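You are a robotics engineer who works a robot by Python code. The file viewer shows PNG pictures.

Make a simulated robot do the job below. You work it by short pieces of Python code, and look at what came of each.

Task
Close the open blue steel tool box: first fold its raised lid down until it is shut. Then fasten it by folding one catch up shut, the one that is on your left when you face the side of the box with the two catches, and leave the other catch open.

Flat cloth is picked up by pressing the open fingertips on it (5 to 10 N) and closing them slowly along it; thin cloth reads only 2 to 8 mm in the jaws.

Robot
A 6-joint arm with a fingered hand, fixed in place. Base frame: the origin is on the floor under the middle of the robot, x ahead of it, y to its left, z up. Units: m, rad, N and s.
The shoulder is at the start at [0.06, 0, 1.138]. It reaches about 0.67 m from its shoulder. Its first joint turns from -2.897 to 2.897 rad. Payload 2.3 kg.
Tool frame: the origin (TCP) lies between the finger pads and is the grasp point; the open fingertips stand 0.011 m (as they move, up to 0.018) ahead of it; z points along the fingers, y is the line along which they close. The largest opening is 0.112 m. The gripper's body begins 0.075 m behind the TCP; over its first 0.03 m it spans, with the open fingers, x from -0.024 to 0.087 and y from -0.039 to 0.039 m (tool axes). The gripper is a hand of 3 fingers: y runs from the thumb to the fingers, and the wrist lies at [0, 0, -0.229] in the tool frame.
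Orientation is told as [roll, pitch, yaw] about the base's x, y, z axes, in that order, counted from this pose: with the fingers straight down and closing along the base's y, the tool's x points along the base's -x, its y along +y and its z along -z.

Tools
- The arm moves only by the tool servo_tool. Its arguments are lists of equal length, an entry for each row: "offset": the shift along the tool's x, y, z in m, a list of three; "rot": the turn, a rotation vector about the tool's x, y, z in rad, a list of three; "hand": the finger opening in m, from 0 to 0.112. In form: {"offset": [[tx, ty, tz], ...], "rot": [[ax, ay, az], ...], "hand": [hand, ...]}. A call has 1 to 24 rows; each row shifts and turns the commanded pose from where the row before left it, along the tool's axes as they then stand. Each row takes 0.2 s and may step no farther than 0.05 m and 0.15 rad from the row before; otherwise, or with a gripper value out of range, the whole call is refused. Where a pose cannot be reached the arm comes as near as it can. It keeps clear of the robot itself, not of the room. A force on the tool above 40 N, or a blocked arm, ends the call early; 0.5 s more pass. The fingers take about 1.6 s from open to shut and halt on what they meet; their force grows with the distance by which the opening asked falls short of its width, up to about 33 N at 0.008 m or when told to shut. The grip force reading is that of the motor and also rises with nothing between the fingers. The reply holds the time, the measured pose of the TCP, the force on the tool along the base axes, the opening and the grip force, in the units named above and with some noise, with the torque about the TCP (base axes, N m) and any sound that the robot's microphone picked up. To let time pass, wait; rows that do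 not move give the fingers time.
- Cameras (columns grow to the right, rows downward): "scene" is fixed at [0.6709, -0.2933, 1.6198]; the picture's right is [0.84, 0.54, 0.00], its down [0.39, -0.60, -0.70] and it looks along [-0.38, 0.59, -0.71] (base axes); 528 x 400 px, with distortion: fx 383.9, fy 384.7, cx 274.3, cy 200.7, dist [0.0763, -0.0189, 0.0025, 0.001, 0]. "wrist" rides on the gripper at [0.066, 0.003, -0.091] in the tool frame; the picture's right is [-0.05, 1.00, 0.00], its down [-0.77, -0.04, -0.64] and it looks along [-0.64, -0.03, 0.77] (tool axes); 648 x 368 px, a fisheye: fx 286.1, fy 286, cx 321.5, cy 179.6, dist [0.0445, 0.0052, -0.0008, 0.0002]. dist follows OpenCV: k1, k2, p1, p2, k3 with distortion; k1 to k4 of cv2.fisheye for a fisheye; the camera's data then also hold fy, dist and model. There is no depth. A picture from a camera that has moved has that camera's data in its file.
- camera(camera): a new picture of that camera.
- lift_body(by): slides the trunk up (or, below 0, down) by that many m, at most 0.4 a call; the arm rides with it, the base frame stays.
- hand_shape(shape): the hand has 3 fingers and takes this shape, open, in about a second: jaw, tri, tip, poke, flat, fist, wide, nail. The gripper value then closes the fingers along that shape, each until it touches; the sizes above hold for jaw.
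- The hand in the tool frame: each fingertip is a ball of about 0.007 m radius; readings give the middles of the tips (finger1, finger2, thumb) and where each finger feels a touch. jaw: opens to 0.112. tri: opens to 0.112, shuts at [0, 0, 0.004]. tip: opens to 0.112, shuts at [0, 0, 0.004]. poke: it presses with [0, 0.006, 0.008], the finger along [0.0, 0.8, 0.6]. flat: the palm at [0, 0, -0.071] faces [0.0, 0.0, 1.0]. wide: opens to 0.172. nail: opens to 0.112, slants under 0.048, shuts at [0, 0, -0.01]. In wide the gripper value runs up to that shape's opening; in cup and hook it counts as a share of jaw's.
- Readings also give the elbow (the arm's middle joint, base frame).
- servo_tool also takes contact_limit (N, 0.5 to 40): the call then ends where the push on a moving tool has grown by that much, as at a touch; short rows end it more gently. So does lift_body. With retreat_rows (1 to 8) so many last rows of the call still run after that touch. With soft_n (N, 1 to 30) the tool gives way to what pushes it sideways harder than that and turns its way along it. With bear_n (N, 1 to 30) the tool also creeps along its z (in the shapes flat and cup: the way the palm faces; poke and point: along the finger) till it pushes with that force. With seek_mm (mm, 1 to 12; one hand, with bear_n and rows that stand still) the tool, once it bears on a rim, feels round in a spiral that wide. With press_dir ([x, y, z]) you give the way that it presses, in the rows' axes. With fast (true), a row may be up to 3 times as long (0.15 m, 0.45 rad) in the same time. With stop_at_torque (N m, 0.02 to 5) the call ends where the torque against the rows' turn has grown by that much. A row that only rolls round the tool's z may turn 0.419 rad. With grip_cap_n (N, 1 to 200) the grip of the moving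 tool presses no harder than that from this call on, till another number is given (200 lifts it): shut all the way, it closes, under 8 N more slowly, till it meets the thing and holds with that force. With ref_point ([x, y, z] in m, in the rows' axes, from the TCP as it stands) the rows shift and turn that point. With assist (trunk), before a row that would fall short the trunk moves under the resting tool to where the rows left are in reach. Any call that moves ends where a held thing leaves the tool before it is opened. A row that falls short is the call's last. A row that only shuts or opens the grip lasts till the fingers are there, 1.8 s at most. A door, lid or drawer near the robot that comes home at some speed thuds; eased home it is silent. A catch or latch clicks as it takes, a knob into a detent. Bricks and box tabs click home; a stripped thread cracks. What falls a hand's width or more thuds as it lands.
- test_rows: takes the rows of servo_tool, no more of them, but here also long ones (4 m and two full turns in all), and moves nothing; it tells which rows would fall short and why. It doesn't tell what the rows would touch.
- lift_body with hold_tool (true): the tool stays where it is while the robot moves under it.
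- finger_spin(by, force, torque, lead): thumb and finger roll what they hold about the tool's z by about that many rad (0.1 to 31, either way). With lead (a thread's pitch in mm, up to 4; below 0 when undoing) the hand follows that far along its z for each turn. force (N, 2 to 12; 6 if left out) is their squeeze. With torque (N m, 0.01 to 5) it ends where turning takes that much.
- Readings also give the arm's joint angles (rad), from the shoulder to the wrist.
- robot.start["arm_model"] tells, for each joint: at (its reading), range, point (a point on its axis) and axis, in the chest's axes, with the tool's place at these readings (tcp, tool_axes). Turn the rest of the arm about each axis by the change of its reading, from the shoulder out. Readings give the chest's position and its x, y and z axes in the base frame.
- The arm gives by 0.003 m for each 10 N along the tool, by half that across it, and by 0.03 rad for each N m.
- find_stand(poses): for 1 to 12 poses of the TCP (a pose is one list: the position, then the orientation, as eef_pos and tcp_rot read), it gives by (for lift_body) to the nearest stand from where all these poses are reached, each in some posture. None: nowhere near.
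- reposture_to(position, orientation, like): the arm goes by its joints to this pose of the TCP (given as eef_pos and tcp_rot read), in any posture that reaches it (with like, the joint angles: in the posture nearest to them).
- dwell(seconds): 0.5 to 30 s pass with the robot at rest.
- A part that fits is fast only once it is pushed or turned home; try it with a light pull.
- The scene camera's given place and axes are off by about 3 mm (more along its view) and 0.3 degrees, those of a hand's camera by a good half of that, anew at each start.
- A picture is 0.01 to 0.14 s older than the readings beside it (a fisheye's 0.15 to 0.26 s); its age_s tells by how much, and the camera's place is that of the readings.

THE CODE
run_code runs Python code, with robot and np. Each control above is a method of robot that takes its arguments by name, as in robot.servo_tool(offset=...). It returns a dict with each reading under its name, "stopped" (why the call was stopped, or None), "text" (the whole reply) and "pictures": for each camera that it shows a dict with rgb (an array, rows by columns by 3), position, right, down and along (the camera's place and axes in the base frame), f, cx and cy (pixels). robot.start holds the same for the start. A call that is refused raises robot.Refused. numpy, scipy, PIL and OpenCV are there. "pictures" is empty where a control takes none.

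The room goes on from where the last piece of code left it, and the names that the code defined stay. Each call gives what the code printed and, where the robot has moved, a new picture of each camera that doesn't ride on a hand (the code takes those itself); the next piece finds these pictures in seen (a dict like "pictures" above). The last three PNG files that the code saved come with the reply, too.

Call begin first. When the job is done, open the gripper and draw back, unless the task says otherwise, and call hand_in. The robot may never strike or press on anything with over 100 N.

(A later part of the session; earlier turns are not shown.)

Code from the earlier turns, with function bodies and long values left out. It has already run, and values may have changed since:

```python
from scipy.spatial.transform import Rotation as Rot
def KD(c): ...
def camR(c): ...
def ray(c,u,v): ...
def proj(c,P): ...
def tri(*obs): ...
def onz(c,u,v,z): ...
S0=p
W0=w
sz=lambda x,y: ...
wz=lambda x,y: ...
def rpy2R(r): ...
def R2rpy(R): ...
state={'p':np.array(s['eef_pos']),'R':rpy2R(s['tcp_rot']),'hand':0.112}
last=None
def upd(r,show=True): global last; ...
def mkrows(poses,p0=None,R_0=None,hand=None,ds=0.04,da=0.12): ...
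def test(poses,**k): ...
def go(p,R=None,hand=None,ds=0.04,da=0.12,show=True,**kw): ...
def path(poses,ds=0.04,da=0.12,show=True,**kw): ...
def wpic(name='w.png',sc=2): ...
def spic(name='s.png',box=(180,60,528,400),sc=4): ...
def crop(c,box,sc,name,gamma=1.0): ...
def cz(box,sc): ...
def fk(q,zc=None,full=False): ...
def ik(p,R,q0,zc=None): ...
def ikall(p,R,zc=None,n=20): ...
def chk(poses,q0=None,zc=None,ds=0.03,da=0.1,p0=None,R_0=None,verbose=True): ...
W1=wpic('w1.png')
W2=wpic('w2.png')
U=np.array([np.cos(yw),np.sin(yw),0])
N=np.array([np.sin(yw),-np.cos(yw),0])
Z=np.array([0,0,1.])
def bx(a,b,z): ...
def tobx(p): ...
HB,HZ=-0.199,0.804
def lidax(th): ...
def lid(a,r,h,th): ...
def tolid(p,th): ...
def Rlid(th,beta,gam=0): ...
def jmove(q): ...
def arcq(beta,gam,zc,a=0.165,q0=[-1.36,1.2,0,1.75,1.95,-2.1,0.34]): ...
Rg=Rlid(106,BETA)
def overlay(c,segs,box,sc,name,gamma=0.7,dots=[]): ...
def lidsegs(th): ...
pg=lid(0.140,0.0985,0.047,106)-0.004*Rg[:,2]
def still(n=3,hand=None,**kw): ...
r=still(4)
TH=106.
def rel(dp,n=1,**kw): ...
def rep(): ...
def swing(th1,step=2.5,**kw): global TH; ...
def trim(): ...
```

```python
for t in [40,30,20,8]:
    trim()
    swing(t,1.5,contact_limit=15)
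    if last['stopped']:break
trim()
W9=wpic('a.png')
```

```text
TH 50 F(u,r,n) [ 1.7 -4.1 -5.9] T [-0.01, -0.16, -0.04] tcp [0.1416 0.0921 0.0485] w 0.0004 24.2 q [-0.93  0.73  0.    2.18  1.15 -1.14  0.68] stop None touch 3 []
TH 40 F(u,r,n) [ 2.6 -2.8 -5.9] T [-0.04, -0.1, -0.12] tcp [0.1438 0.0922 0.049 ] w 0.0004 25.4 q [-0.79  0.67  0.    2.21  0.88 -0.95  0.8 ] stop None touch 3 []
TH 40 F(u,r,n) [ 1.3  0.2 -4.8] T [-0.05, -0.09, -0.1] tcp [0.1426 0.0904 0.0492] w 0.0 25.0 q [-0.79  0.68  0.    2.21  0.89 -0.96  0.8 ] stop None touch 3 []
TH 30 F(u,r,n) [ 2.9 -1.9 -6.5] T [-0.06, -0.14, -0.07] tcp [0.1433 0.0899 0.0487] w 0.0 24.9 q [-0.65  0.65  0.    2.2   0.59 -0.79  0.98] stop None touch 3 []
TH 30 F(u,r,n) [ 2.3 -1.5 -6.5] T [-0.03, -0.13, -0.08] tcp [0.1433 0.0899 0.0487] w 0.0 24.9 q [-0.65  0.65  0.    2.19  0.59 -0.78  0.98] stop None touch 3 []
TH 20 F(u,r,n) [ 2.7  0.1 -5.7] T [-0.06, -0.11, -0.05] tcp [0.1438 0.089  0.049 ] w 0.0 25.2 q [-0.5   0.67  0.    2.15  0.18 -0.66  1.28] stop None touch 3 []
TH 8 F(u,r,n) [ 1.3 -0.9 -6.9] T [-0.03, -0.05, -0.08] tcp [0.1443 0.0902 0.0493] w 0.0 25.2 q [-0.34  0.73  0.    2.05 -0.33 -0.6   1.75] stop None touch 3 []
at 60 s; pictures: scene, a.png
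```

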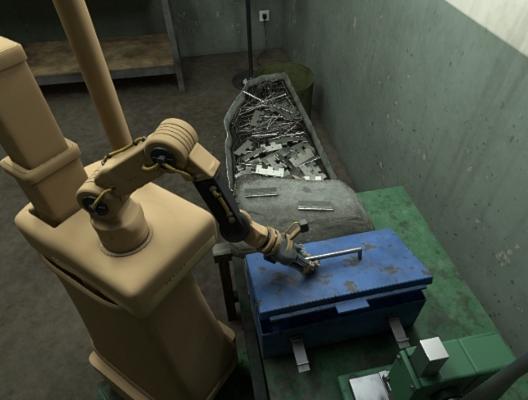

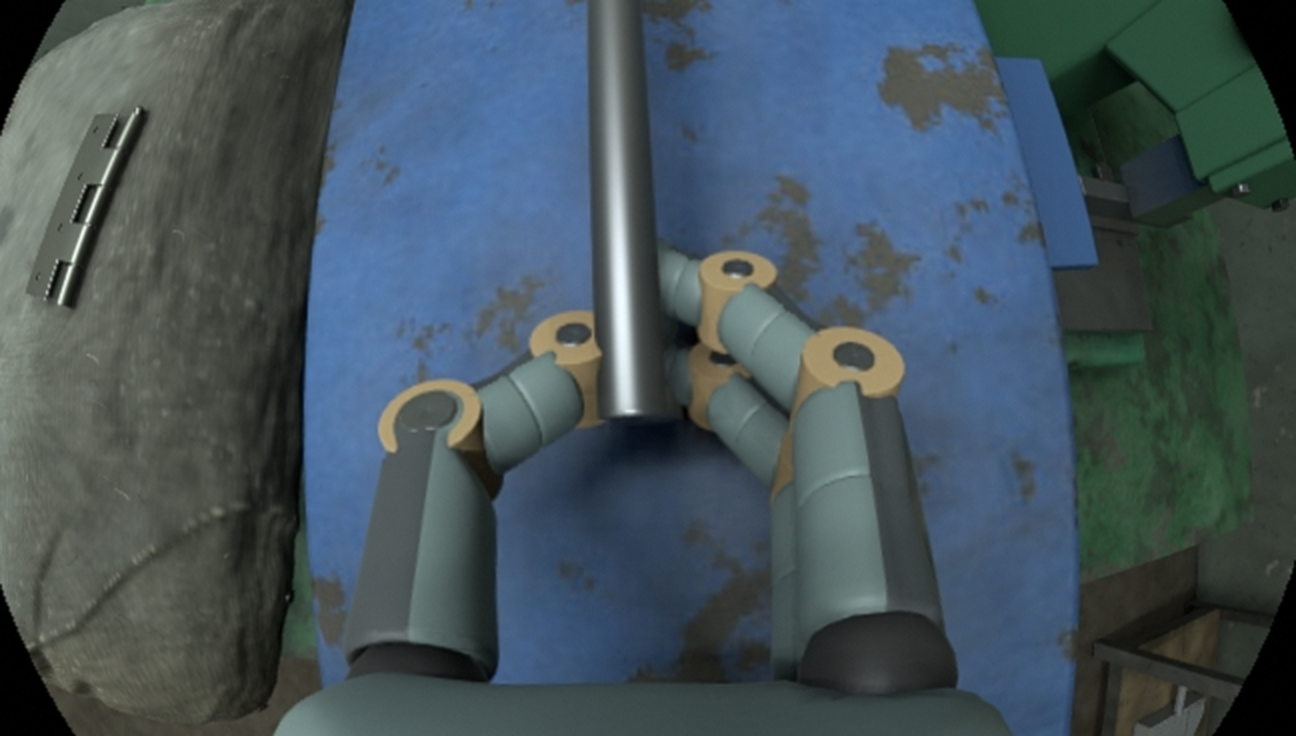

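```python
for t in [4,1,-1,-2.5,-4,-5.5,-7,-8.5,-10]:
    swing(t,0.7,contact_limit=10)
    if last['stopped'] or last['mean force'][2]>1.0:break
W9=wpic('a.png')
S1=spic('b.png',(220,200,460,390),6)
```

```text
TH 4 F(u,r,n) [ 2.7 -0.6 -6.9] T [-0.06, -0.05, -0.03] tcp [0.1453 0.0898 0.0491] w 0.0 24.9 q [-0.3   0.76  0.    2.   -0.52 -0.6   1.94] stop None touch 3 []
TH 1 F(u,r,n) [ 2.4 -0.4 -6.8] T [-0.08, -0.1, -0.07] tcp [0.1437 0.091  0.048 ] w 0.0 24.8 q [-0.26  0.79  0.    1.97 -0.64 -0.61  2.08] stop None touch 3 []
TH -1 F(u,r,n) [ 2.  -0.7 -6.6] T [-0.09, -0.07, -0.07] tcp [0.1433 0.0892 0.0479] w 0.0 24.7 q [-0.24  0.81  0.    1.95 -0.69 -0.63  2.13] stop None touch 3 []
TH -2.5 F(u,r,n) [ 2.  -1.1 -7.6] T [-0.08, -0.08, -0.08] tcp [0.1455 0.0895 0.0485] w 0.0 25.0 q [-0.22  0.83  0.    1.92 -0.77 -0.64  2.22] stop None touch 3 []
TH -4 F(u,r,n) [ 5.3  1.3 -5.8] T [-0.07, -0.01, -0.03] tcp [0.1457 0.0911 0.0485] w 0.0 24.7 q [-0.21  0.84  0.    1.91 -0.79 -0.66  2.26] stop None touch 3 []
TH -5.5 F(u,r,n) [ 4.8  0.8 -6.5] T [-0.08, -0.06, -0.06] tcp [0.145  0.0912 0.0483] w 0.0 25.3 q [-0.2   0.86  0.    1.89 -0.86 -0.67  2.33] stop None touch 3 []
TH -7 F(u,r,n) [ 5.6  1.2 -6.2] T [-0.1, -0.05, -0.04] tcp [0.1448 0.0905 0.0474] w 0.0 24.9 q [-0.18  0.87  0.    1.87 -0.88 -0.68  2.37] stop None touch 3 []
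TH -8.5 F(u,r,n) [ 5.3  1.1 -6. ] T [-0.04, -0.07, -0.01] tcp [0.1436 0.0899 0.0483] w 0.0 24.8 q [-0.18  0.89  0.    1.85 -0.94 -0.69  2.44] stop None touch 3 []
TH -10 F(u,r,n) [ 6.1 -0.5  0.1] T [-0.14, -0.08, -0.06] tcp [0.1436 0.0887 0.0505] w 0.0 25.3 q [-0.16  0.9   0.    1.83 -0.96 -0.71  2.48] stop None touch 3 []
at 74 s; pictures: scene, a.png, b.png
```

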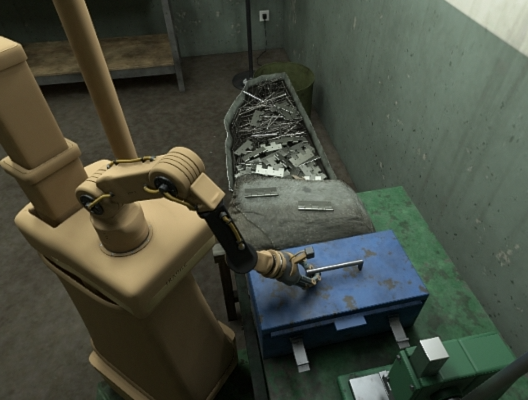

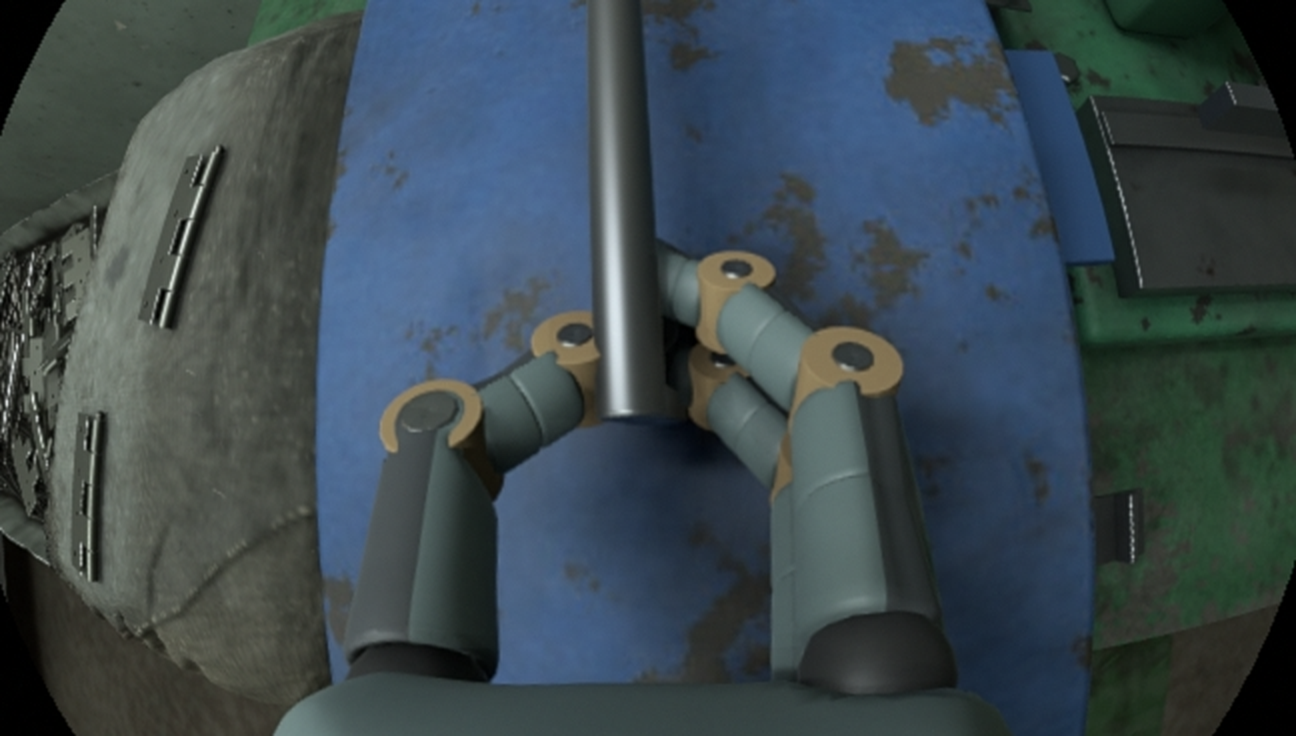

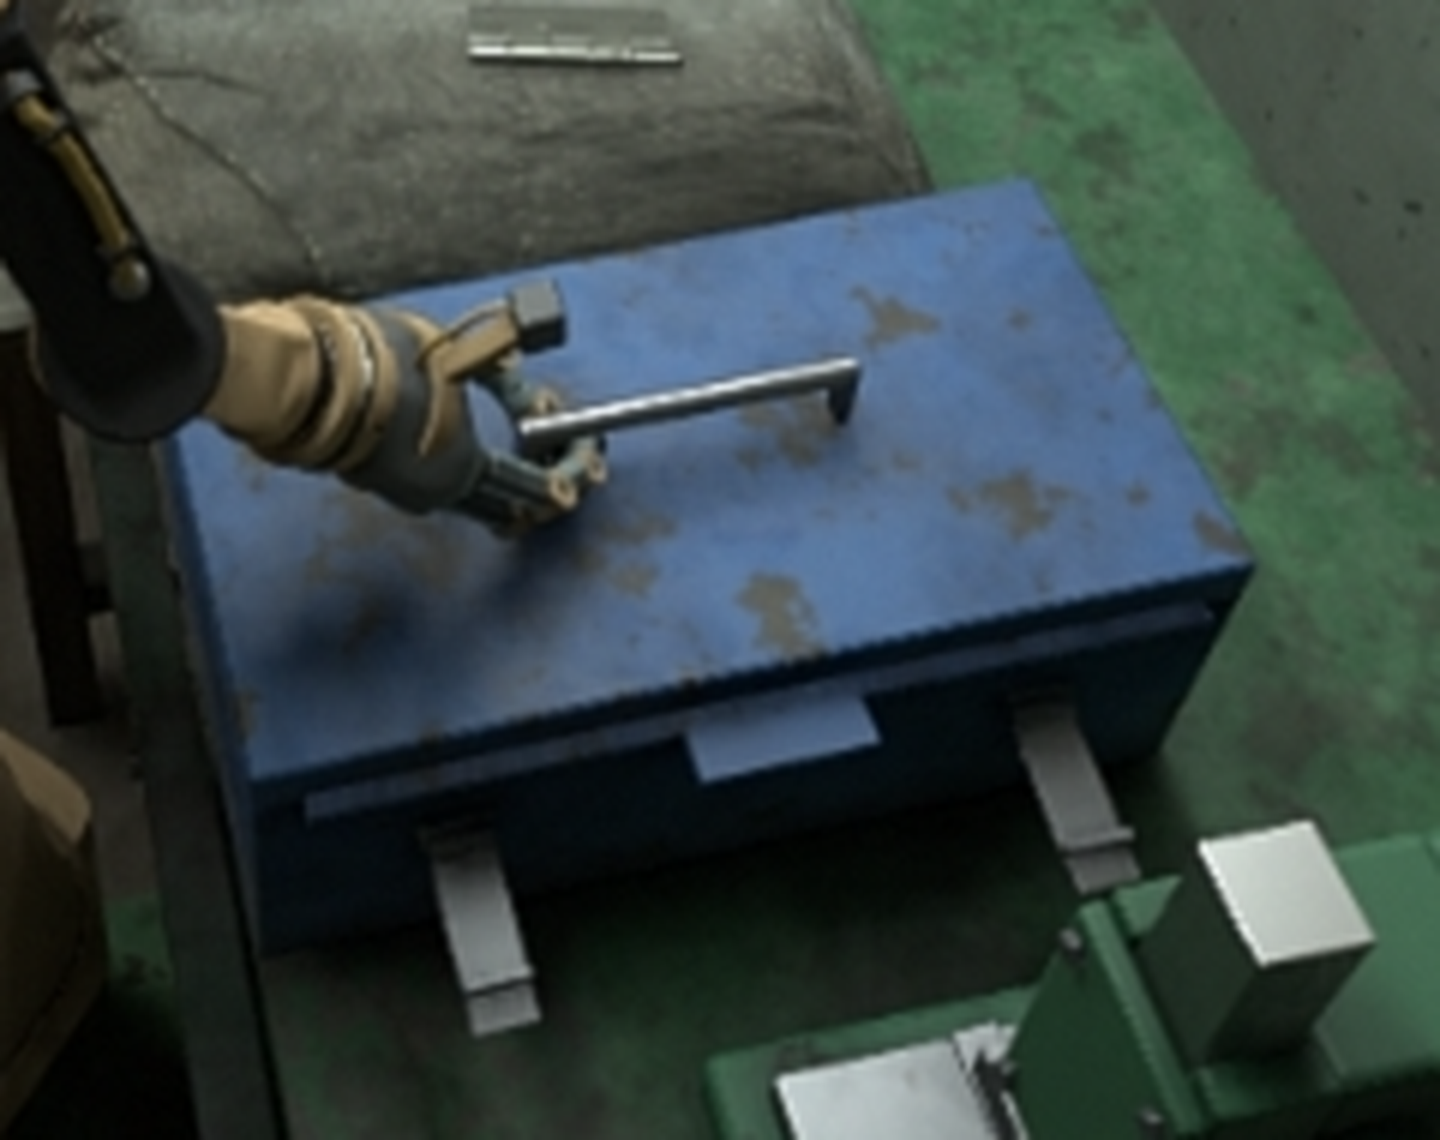

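```python
r=still(2,hand=0.045);r=still(3);print(r['text'])
rel(-0.06*state['R'][:,2]+0.01*Z,4);rep()
W10=wpic('a.png')
S1=spic('b.png',(220,200,460,390),6)
```

```text
t 76.8 p [0.4662, 0.1916, 0.8449] rot [-0.224, 0.83, -2.523] F [-4.5, 4.0, 16.7] T [-0.24, -0.14, -0.06] w 0.045 ff 0.1 q [-0.173, 0.887, 0.0, 1.838, -0.956, -0.695, 2.466] stop None {'touch': [None, [-0.0121, 0.0277, 0.011], None]}
t 77.9 p [0.466, 0.1914, 0.8444] rot [-0.22, 0.831, -2.52] F [-5.9, 3.1, 20.8] T [-0.33, -0.2, -0.05] w 0.0442 ff 0.1 q [-0.175, 0.883, 0.0, 1.84, -0.956, -0.691, 2.463] stop None {'touch': [None, [-0.0134, 0.0299, 0.0113], None]}
t: 77.9
eef_pos: [0.466, 0.1914, 0.8444]
tcp_rot: [-0.22, 0.831, -2.52]
ft_force: [-5.9, 3.1, 20.8]
mean force: [-6.0, 2.71, 19.55]
wrist_torque: [-0.33, -0.2, -0.05]
width: 0.0442
finger_force: 0.1
shape: jaw
fingertips: [[0.0089, 0.0291, 0.0045], [-0.0101, 0.0282, 0.0053], [0.0, -0.0301, 0.0036]]
touch: [-, [-0.0134, 0.0299, 0.0113], -]
joint angles: [-0.175, 0.883, 0.0, 1.84, -0.956, -0.691, 2.463]
elbow: [0.2521, 0.0312, 1.1758]
joints allow a turn about the tool's z of: [0.524, -5.411]
trunk travel left (down, up): [-0.408, 0.182]
chest position: [-0.003, 0.0012, 1.0541]
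chest axes: [[1.0, 0.0, 0.0039], [0.0, 1.0, -0.001], [-0.0039, 0.001, 1.0]]
TH -10 F(u,r,n) [-0.1 -0.4  0.2] T [0.0, 0.02, 0.04] tcp [0.098  0.0862 0.1012] w 0.0454 0.0 q [-0.05  0.65  0.    2.06 -1.12 -0.75  2.57] stop None touch 0 []
at 80 s; pictures: scene, a.png, b.png
```

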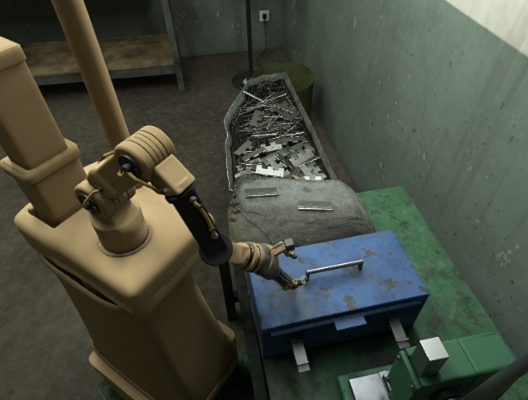

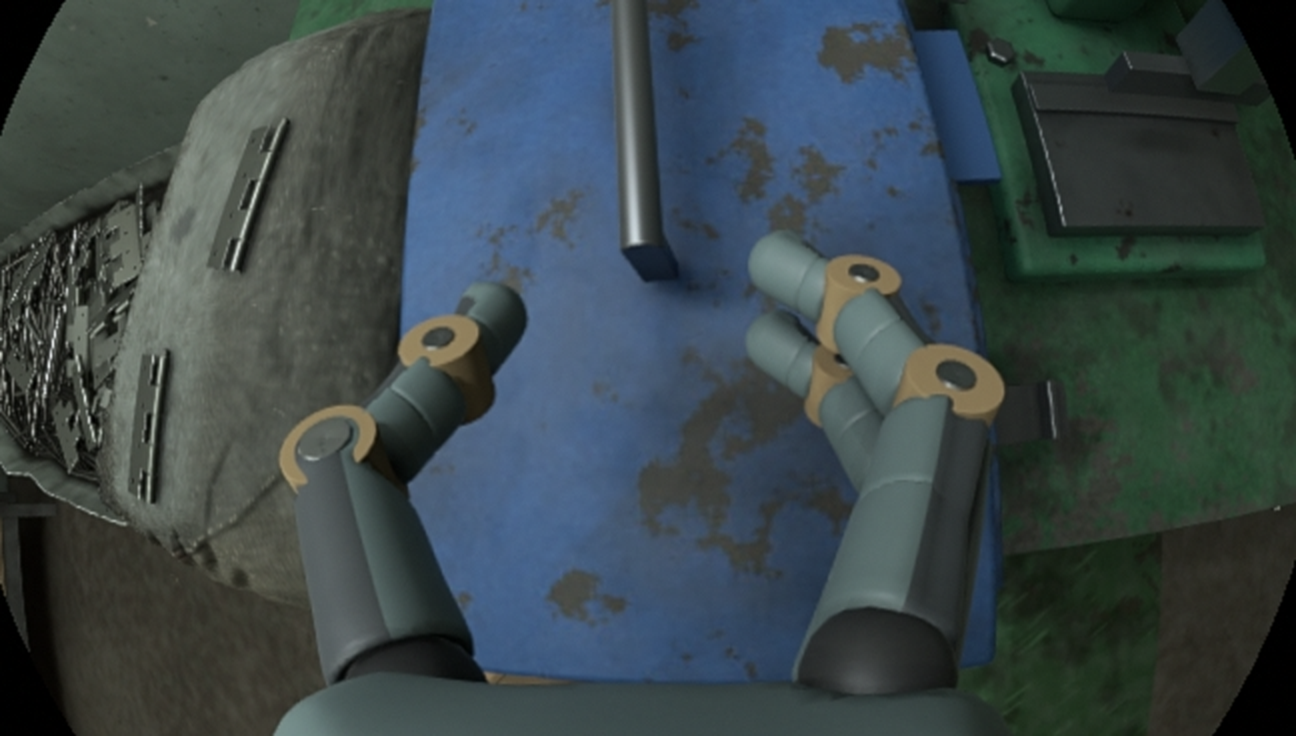

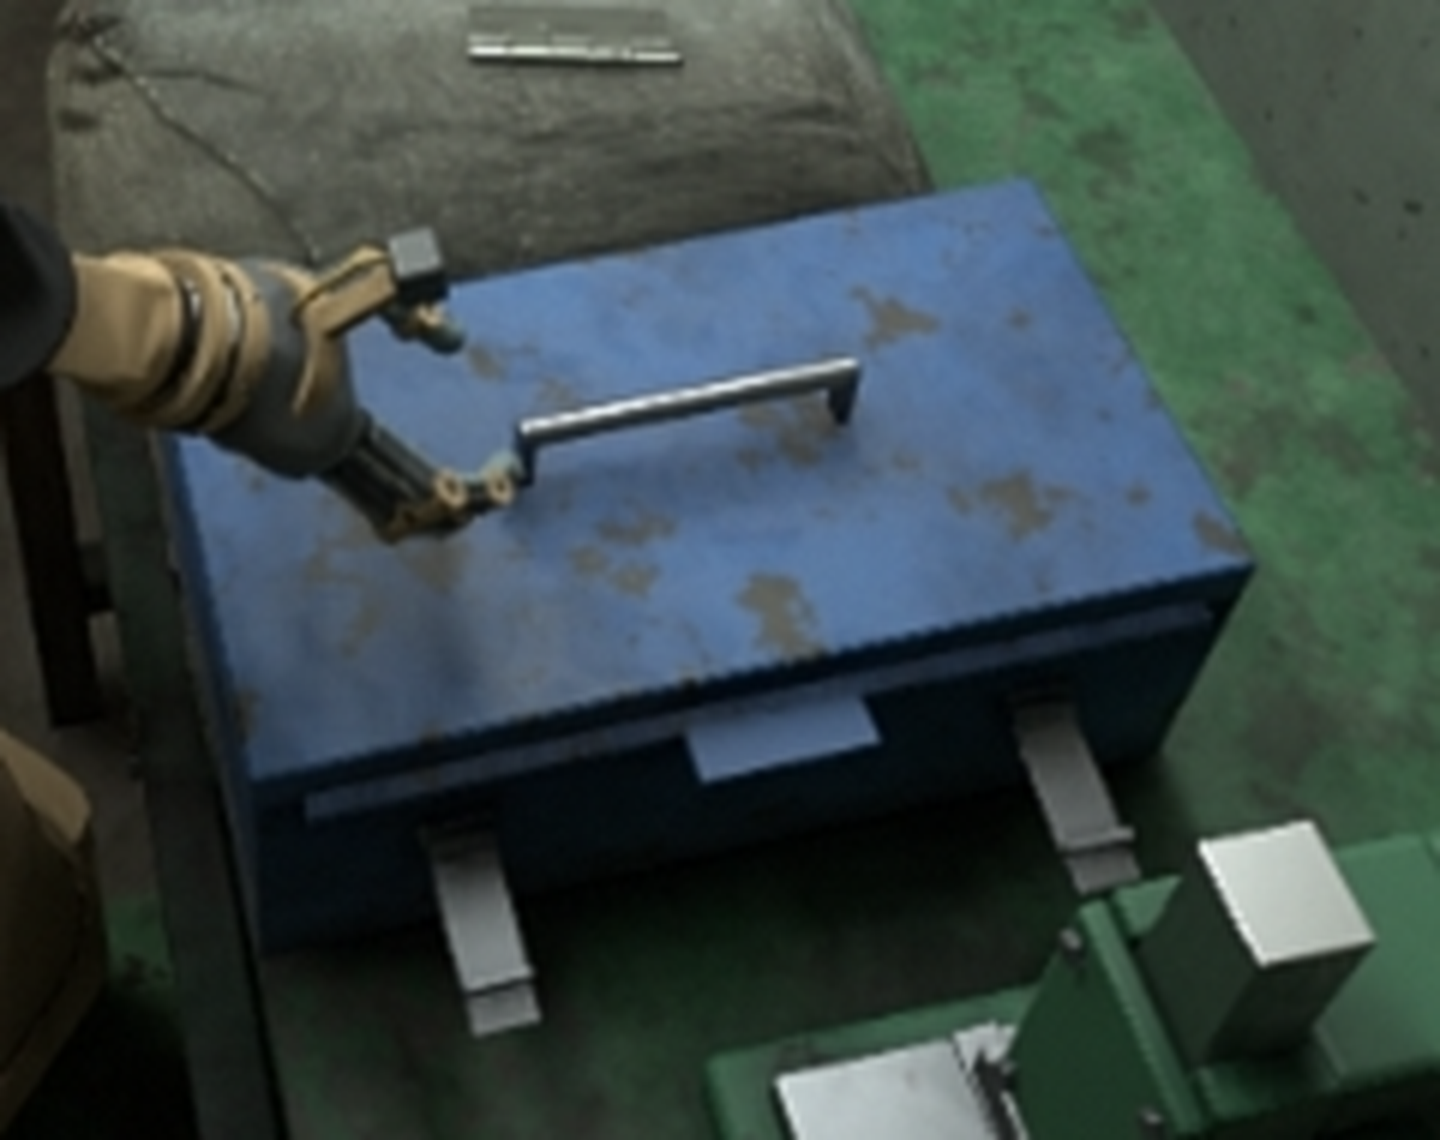

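```python
def Rtool(tilt,yaw,roll=0):
    # z along U, yawed toward the box by yaw, tilted down; x up at roll 0
    t,y_=np.radians(tilt),np.radians(yaw)
    h=np.cos(y_)*U-np.sin(y_)*N
    z=np.cos(t)*h-np.sin(t)*Z; x=np.sin(t)*h+np.cos(t)*Z
    return np.stack([x,np.cross(z,x),z],1)@Rot.from_rotvec([0,0,np.radians(roll)]).as_matrix()
print(tobx(state['p']))
ps=[(bx(0.07,-0.09,0.93),Rtool(35,0)),(bx(0.02,0.06,0.92),Rtool(25,10)),(bx(0.0,0.07,0.84),Rtool(20,15))]
q,e=chk(ps);print(test(ps))
```

```text
[ 0.098  -0.0965  0.8887]
[0.424 0.129 0.93 ] q [ 0.01  0.45  0.    2.32 -0.84 -0.85  2.2 ] err 0.0000 maxstep 0.14
[ 0.494 -0.012  0.92 ] q [ 0.52  0.96  0.    1.48 -1.4  -1.4   2.73] err 0.0000 maxstep 0.20
[ 0.487 -0.034  0.84 ] q [ 0.6   1.39  0.    1.06 -1.37 -1.61  2.75] err 0.0000 maxstep 0.18
every row is in reach
fingertips at the last pose, as now bent (base frame): [[0.517, -0.041, 0.846], [0.514, -0.048, 0.827], [0.463, -0.015, 0.837]]
at 80 s; pictures: scene
```

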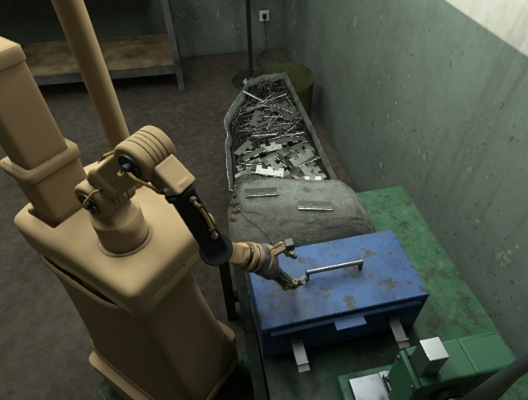

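```python
path(ps,ds=0.03,da=0.1)
robot.dwell(seconds=0.5)
W11=wpic('a.png')
r=upd(robot.hand_shape(shape='poke'));print(r['text'])
r=upd(robot.dwell(seconds=1));print(r['fingertips'])
W12=wpic('b.png')
S2=spic('c.png',(160,240,400,400),6)
for z in [0.9,0.95,1.0]:
    print(z,onz(S0,211,196,z),onz(S0,128,282,z),onz(W1,*wz(1015,97),z),onz(W0,*wz(228,110),z),onz(W0,*wz(592,50),z))
print('sack',tri((W1,*wz(862,58)),(W2,*wz(992,28))),tri((W1,*wz(1035,152)),(W2,*wz(1170,102))))
for px in [(862,58),(950,70),(1080,100)]: print(onz(W1,*wz(*px),0.68),tobx(onz(W1,*wz(*px),0.68)))
```

```text
t 83.0 p [0.4882, -0.0344, 0.837] rot [-0.022, 1.224, -2.109] F [0.2, 0.1, 0.5] T [0.01, -0.02, -0.01] w 0.0454 ff 0.1 q [0.604, 1.429, 0.0, 1.002, -1.374, -1.635, 2.794] stop None {}
t 85.1 p [0.4884, -0.0342, 0.8372] rot [-0.019, 1.224, -2.11] F [-0.6, -0.1, 0.4] T [0.0, 0.01, -0.03] w 0.0002 ff 0.1 q [0.602, 1.424, 0.0, 1.009, -1.377, -1.63, 2.789] stop None {}
t: 85.1
eef_pos: [0.4884, -0.0342, 0.8372]
tcp_rot: [-0.019, 1.224, -2.11]
ft_force: [-0.6, -0.1, 0.4]
wrist_torque: [0.0, 0.01, -0.03]
width: 0.0002
finger_force: 0.1
shape: poke
fingertips: [[0.0098, 0.0123, -0.0164], [-0.0097, 0.0126, -0.0144], [-0.0001, 0.0214, -0.0113]]
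joint angles: [0.602, 1.424, 0.0, 1.009, -1.377, -1.63, 2.789]
elbow: [0.2526, -0.1294, 1.0599]
trunk travel left (down, up): [-0.408, 0.182]
chest position: [-0.0001, 0.0009, 1.0532]
chest axes: [[1.0, 0.0, 0.0002], [0.0, 1.0, -0.0005], [-0.0002, 0.0005, 1.0]]
t 86.1 p [0.4884, -0.0342, 0.8372] rot [-0.019, 1.224, -2.11] F [-0.1, -0.5, -0.1] T [-0.01, 0.02, -0.01] w 0.0002 ff 0.2 q [0.602, 1.424, 0.0, 1.009, -1.377, -1.63, 2.789] stop None {}
[[0.0102, 0.0112, -0.0174], [-0.0102, 0.0129, -0.0177], [-0.0003, 0.0221, -0.0144]]
0.9 [0.1384 0.2217 0.9   ] [ 0.1566 -0.0772  0.9   ] [0.157  0.2171 0.9   ] [ 0.1856 -0.1495  0.9   ] [0.187 0.174 0.9  ]
0.95 [0.1754 0.1859 0.95  ] [ 0.1924 -0.0922  0.95  ] [0.1715 0.1839 0.95  ] [ 0.1782 -0.1082  0.95  ] [0.1795 0.1786 0.95  ]
1.0 [0.2124 0.1501 1.    ] [ 0.2281 -0.1072  1.    ] [0.1859 0.1507 1.    ] [ 0.1708 -0.0668  1.    ] [0.1719 0.1832 1.    ]
sack (array([0.1852, 0.22  , 0.6674]), [0.0003, 0.0003]) (array([0.1341, 0.361 , 0.7702]), [0.0009, 0.0009])
[0.1869 0.2153 0.68  ] [-0.0374 -0.3183  0.68  ]
[0.1305 0.2889 0.68  ] [-0.0255 -0.4103  0.68  ]
[0.0326 0.4243 0.68  ] [ 0.0006 -0.5753  0.68  ]
at 86 s; pictures: scene, a.png, b.png, c.png
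```

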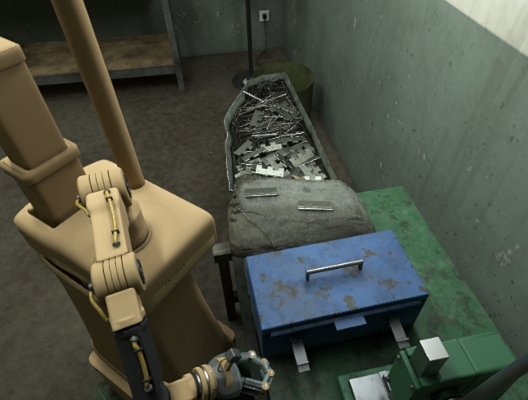

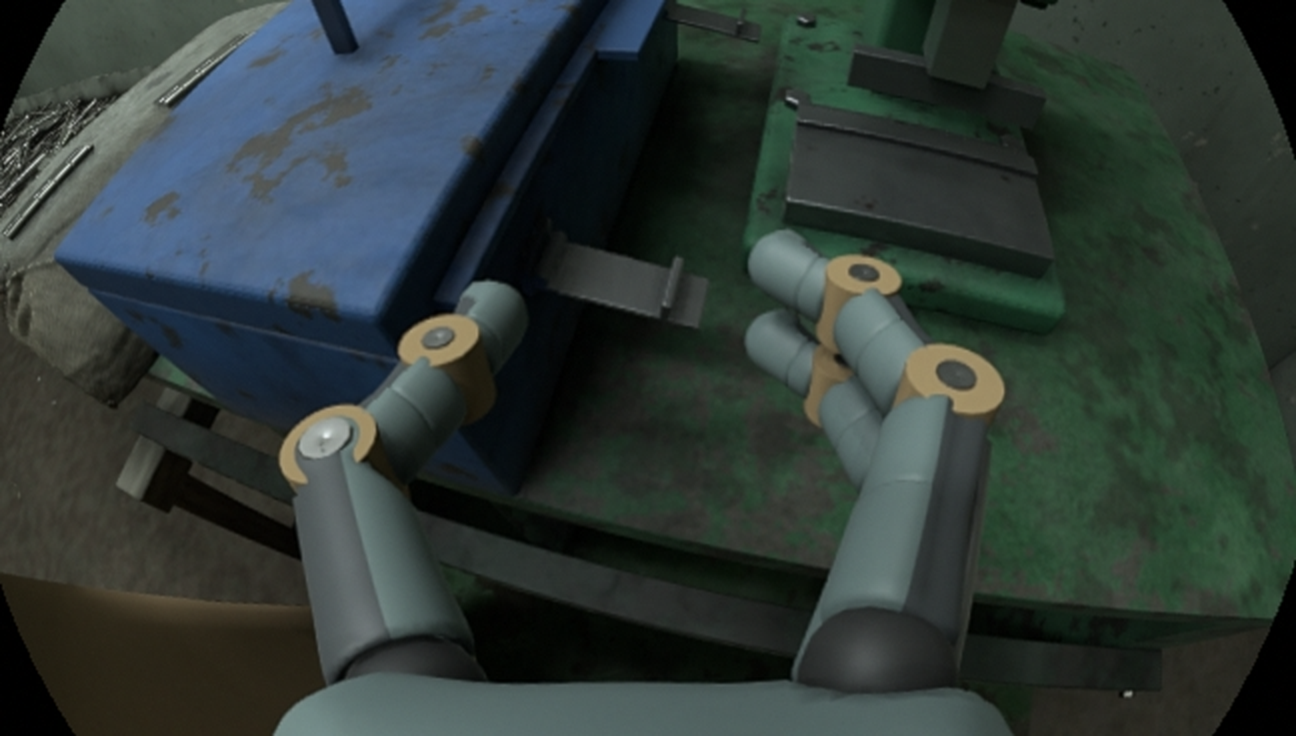

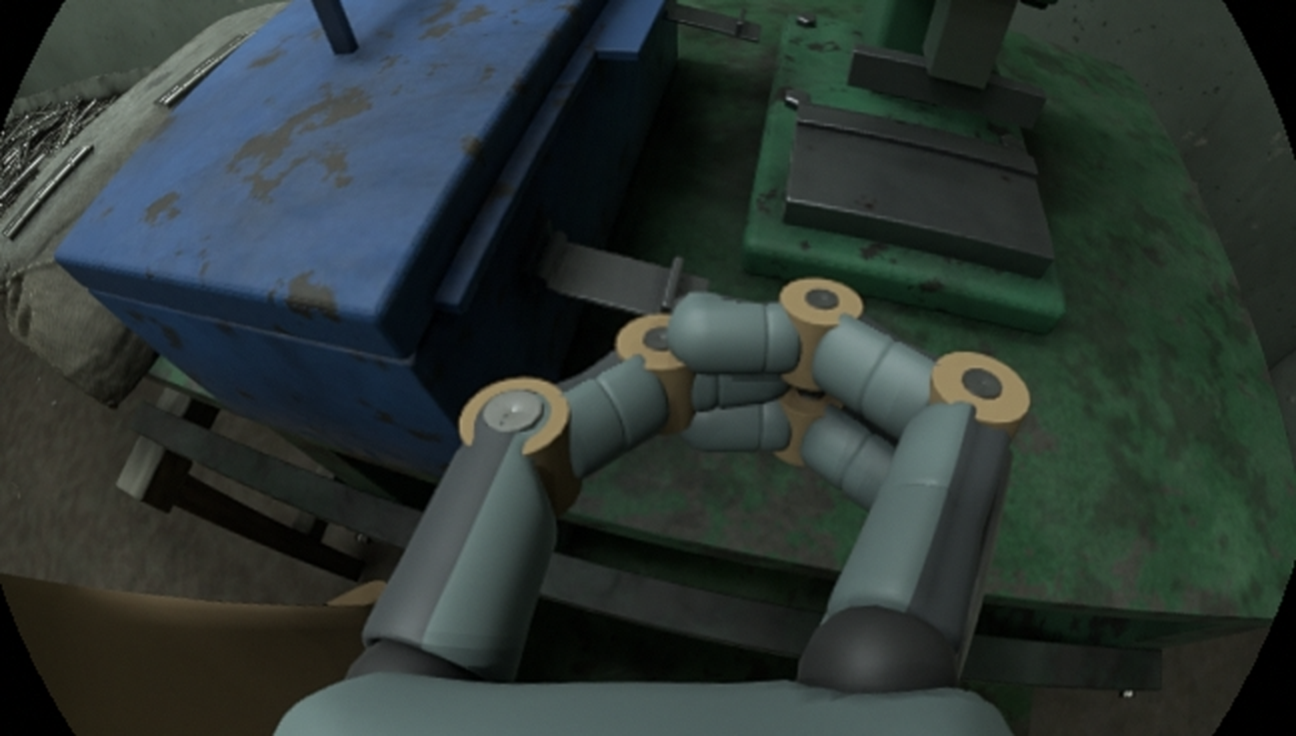

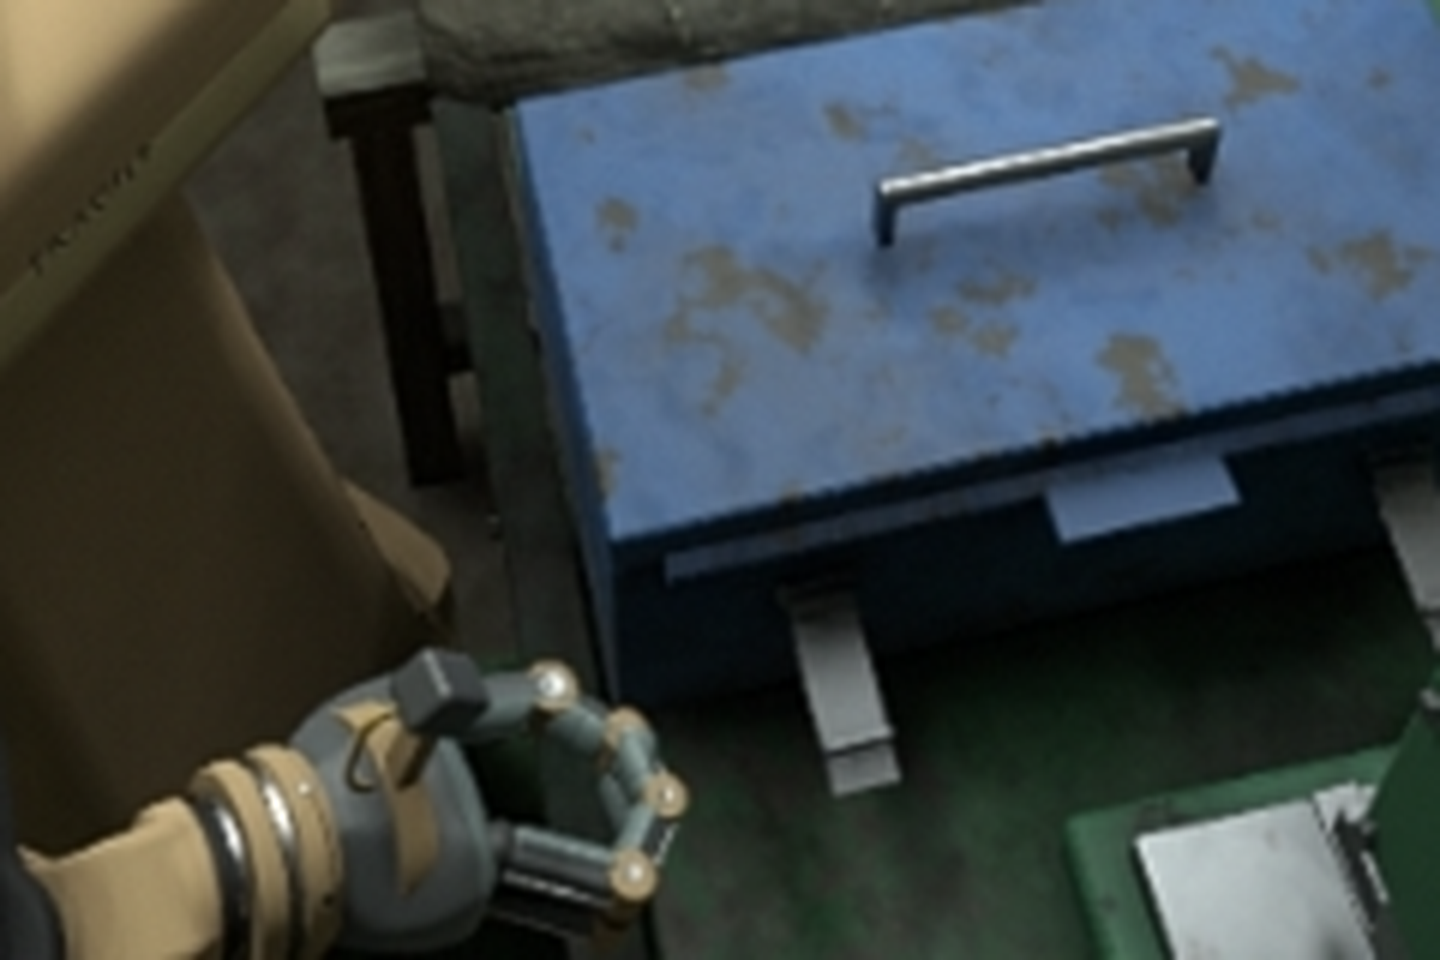

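```python
go(bx(-0.03,0.09,0.90),Rtool(25,15))
r=upd(robot.hand_shape(shape='jaw'));state['hand']=0.112
print(r['fingertips'])
crop(W11,(200,90,380,200),8,'a.png',0.55)
W13=wpic('b.png')
crop(W13,(220,80,400,220),8,'c.png',0.55)
for zc in [1.0,0.95]:
  for q in ikall(bx(0.07,0.04,0.785),Rtool(15,22,75),zc):
    print(zc,q)
    chk([(bx(0.07,-0.012,0.845),Rtool(20,25,45)),(bx(0.0,0.08,0.86),Rtool(15,22,75)),(bx(0.0,0.07,0.8),Rtool(15,22,75))],q0=q,zc=zc)
```

```text
t 87.0 p [0.48, -0.0704, 0.9019] rot [0.013, 1.133, -2.081] F [-0.5, -0.1, -0.2] T [0.0, 0.0, 0.05] w 0.0002 ff 0.1 q [0.668, 1.178, 0.0, 1.101, -1.492, -1.669, 2.937] stop None {}
t 87.9 p [0.4798, -0.0699, 0.9017] rot [0.013, 1.133, -2.081] F [0.1, -0.1, 0.3] T [-0.03, 0.01, 0.05] w 0.111 ff 0.1 q [0.668, 1.178, 0.0, 1.105, -1.492, -1.667, 2.934] stop None {}
[[0.0102, 0.0588, 0.0039], [-0.0097, 0.0611, 0.0049], [-0.0003, -0.0614, 0.0049]]
1.0 [0.4217 1.5841 0.     0.7372 0.8541 1.6845 0.0608]
[0.479 0.074 0.845] q [ 0.35  1.1   0.    1.41  0.91  1.54 -0.58] err 0.0000 maxstep 0.16
[ 0.494 -0.041  0.86 ] q [0.61 1.39 0.   0.77 0.61 1.94 0.06] err 0.0000 maxstep 0.16
[ 0.487 -0.034  0.8  ] q [0.61 1.59 0.   0.65 0.63 1.9  0.01] err 0.0000 maxstep 0.08
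1.0 [ 0.4218  1.5853  0.      0.7343 -1.2658 -1.6848 -2.0573]
[0.479 0.074 0.845] q [ 0.35  1.1   0.    1.41 -1.33 -1.54 -2.82] err 0.0000 maxstep 0.16
[ 0.494 -0.041  0.86 ] q [ 0.61  1.39  0.    0.76 -1.27 -1.94 -1.82] err 0.0000 maxstep 0.20
[ 0.487 -0.034  0.8  ] q [ 0.61  1.59  0.    0.64 -1.29 -1.9  -1.91] err 0.0000 maxstep 0.08
0.95 [0.4216 1.3568 0.     0.9779 0.8581 1.6807 0.0491]
[0.479 0.074 0.845] q [ 0.35  0.94  0.    1.46  0.87  1.57 -0.48] err 0.0000 maxstep 0.10
[ 0.494 -0.041  0.86 ] q [0.61 1.22 0.   0.88 0.59 1.97 0.1 ] err 0.0000 maxstep 0.14
[ 0.487 -0.034  0.8  ] q [ 0.61  1.36  0.    0.89  0.63  1.89 -0.  ] err 0.0000 maxstep 0.05
0.95 [ 0.4217  1.3577  0.      0.9758 -1.265  -1.6809 -2.0727]
[0.479 0.074 0.845] q [ 0.35  0.94  0.    1.46 -1.35 -1.57 -2.7 ] err 0.0000 maxstep 0.12
[ 0.494 -0.041  0.86 ] q [ 0.61  1.22  0.    0.87 -1.26 -1.97 -1.75] err 0.0000 maxstep 0.19
[ 0.487 -0.034  0.8  ] q [ 0.61  1.36  0.    0.89 -1.29 -1.89 -1.93] err 0.0000 maxstep 0.07
at 88 s; pictures: scene, a.png, b.png, c.png
```

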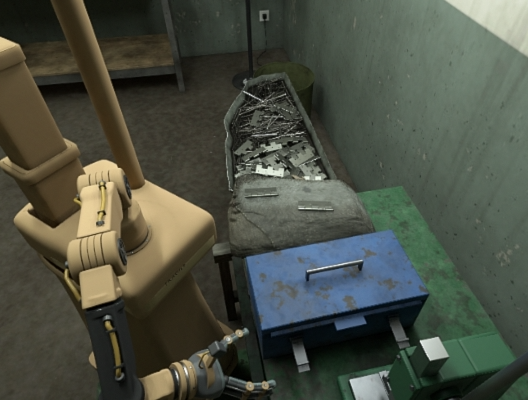

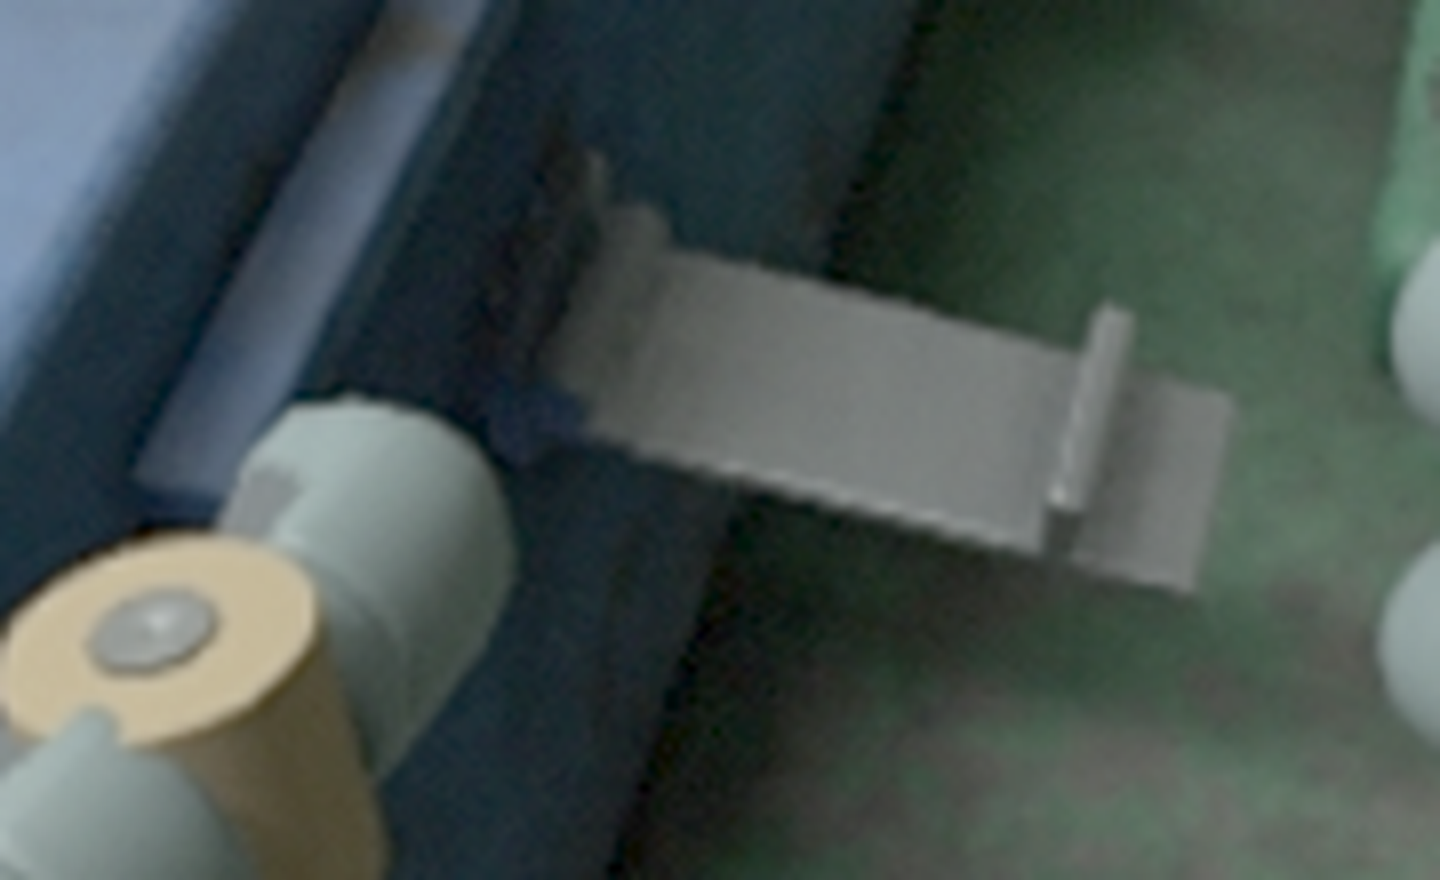

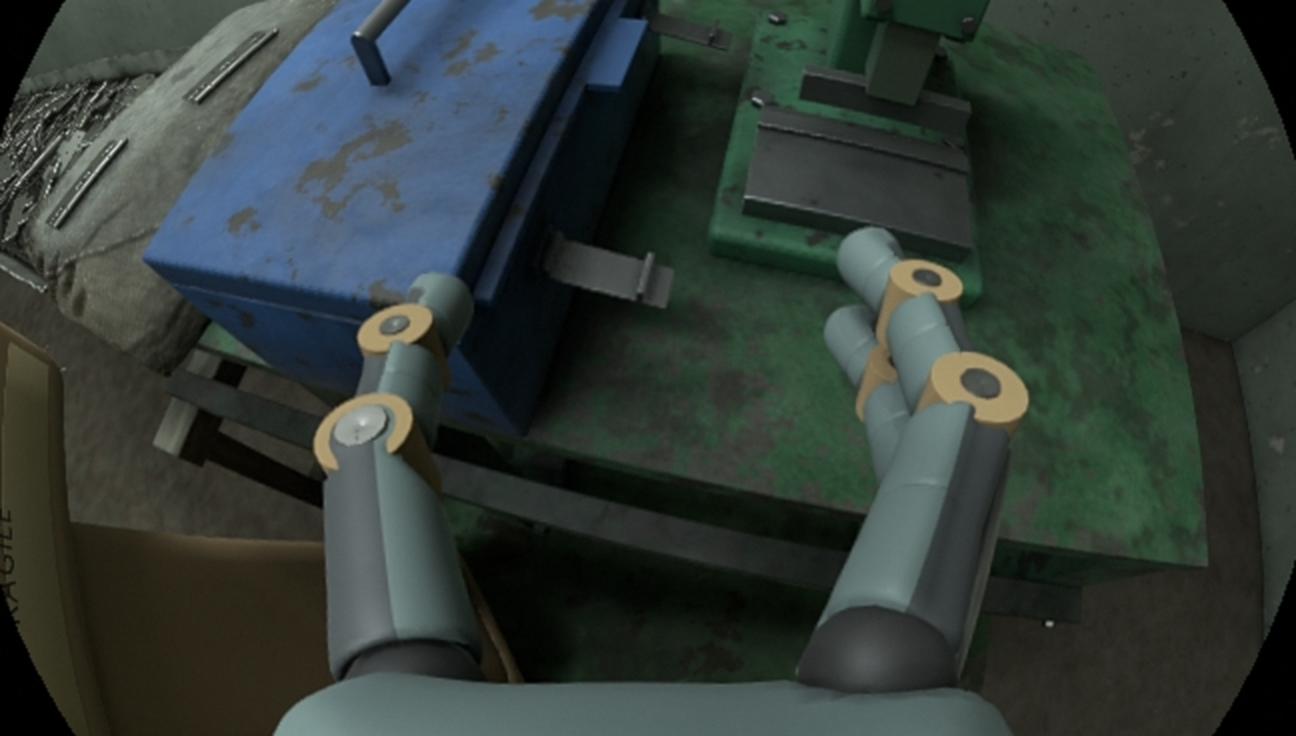

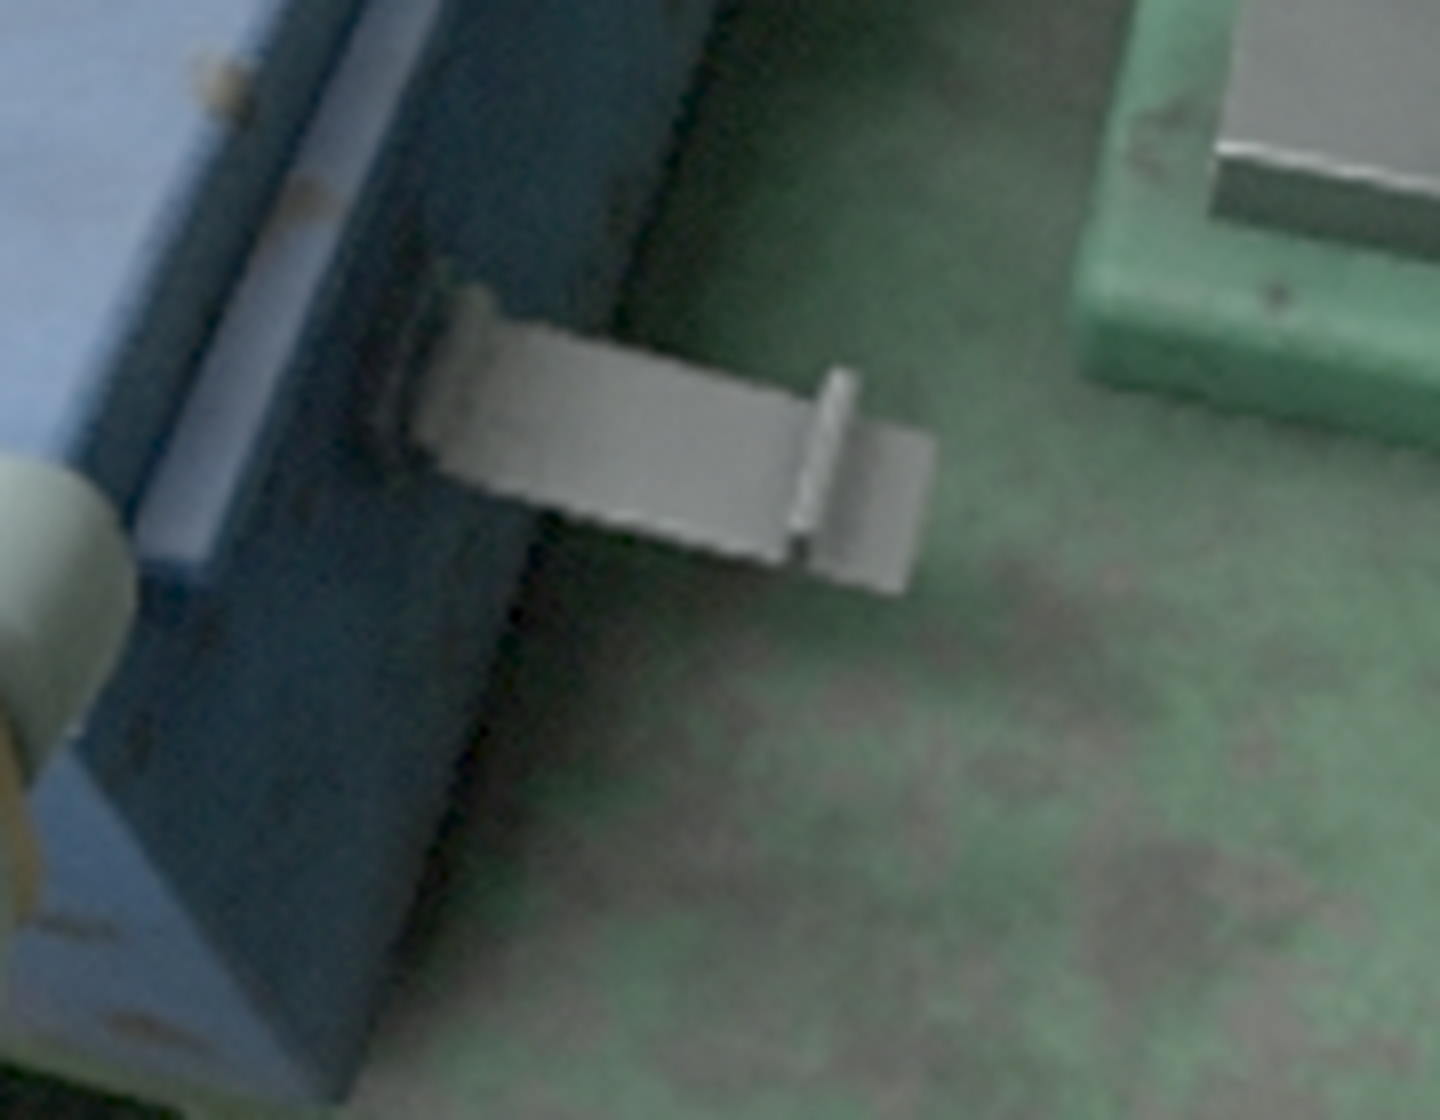

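```python
G=cz((200,90),8);H_=cz((220,80),8);I_=cz((160,240),6)
for n,obs in {
'tipL':[(W11,*G(1193,592)),(W13,*H_(905,593)),(S2,*I_(836,796))],
'tipR':[(W11,*G(1236,400)),(W13,*H_(936,435)),(S2,*I_(900,782))],
'hookL':[(W11,*G(1065,505)),(W13,*H_(802,525)),(S2,*I_(829,752))],
'hookR':[(W11,*G(1118,308)),(W13,*H_(846,372)),(S2,*I_(896,738))],
'plate_at_hookL':[(W11,*G(1042,552)),(W13,*H_(786,562)),(S2,*I_(826,756))],
'baseL':[(W11,*G(585,432)),(W13,*H_(440,470)),(S2,*I_(793,615))],
'baseR':[(W11,*G(672,248)),(W13,*H_(500,322)),(S2,*I_(857,600))],
'lipL':[(W12,*wz(461,302)),(W13,*H_(206,558)),(S2,*I_(669,586))],
'lipLin':[(W11,*G(138,475)),(W13,*H_(138,545)),(S2,*I_(665,557))],
'FLrim':[(W12,*wz(413,359)),(W13,*H_(78,738))],
'FLbot':[(W11,*wz(518,493)),(W13,*H_(340,1105))],
'lidtopFL':[(W12,*wz(378,318)),(S2,*I_(610,542))],
}.items():
    p_,e=tri(*obs);print(n,tobx(p_),e)
```

```text
tipL [0.0687 0.07   0.7369] [0.001, 0.0006, 0.0016]
tipR [0.0935 0.0695 0.7378] [0.0012, 0.0005, 0.0007]
hookL [0.0694 0.0568 0.7468] [0.0008, 0.0005, 0.0003]
hookR [0.0951 0.0567 0.7469] [0.0006, 0.0007, 0.0001]
plate_at_hookL [0.0693 0.0543 0.7374] [0.0006, 0.0006, 0.0002]
baseL [0.0689 0.0052 0.7453] [0.0009, 0.0006, 0.0015]
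baseR [0.0944 0.0057 0.7463] [0.0015, 0.0009, 0.0021]
lipL [0.0194 0.0079 0.8018] [0.0005, 0.001, 0.0005]
lipLin [ 0.0205 -0.0029  0.7995] [0.0003, 0.0004, 0.0007]
FLrim [-0.0012 -0.0005  0.7981] [0.0011, 0.0011]
FLbot [ 0.0197 -0.0304  0.5858] [0.0, 0.0]
lidtopFL [ 0.0006 -0.0046  0.8167] [0.0006, 0.0006]
at 88 s; pictures: none, as the robot has not moved
```

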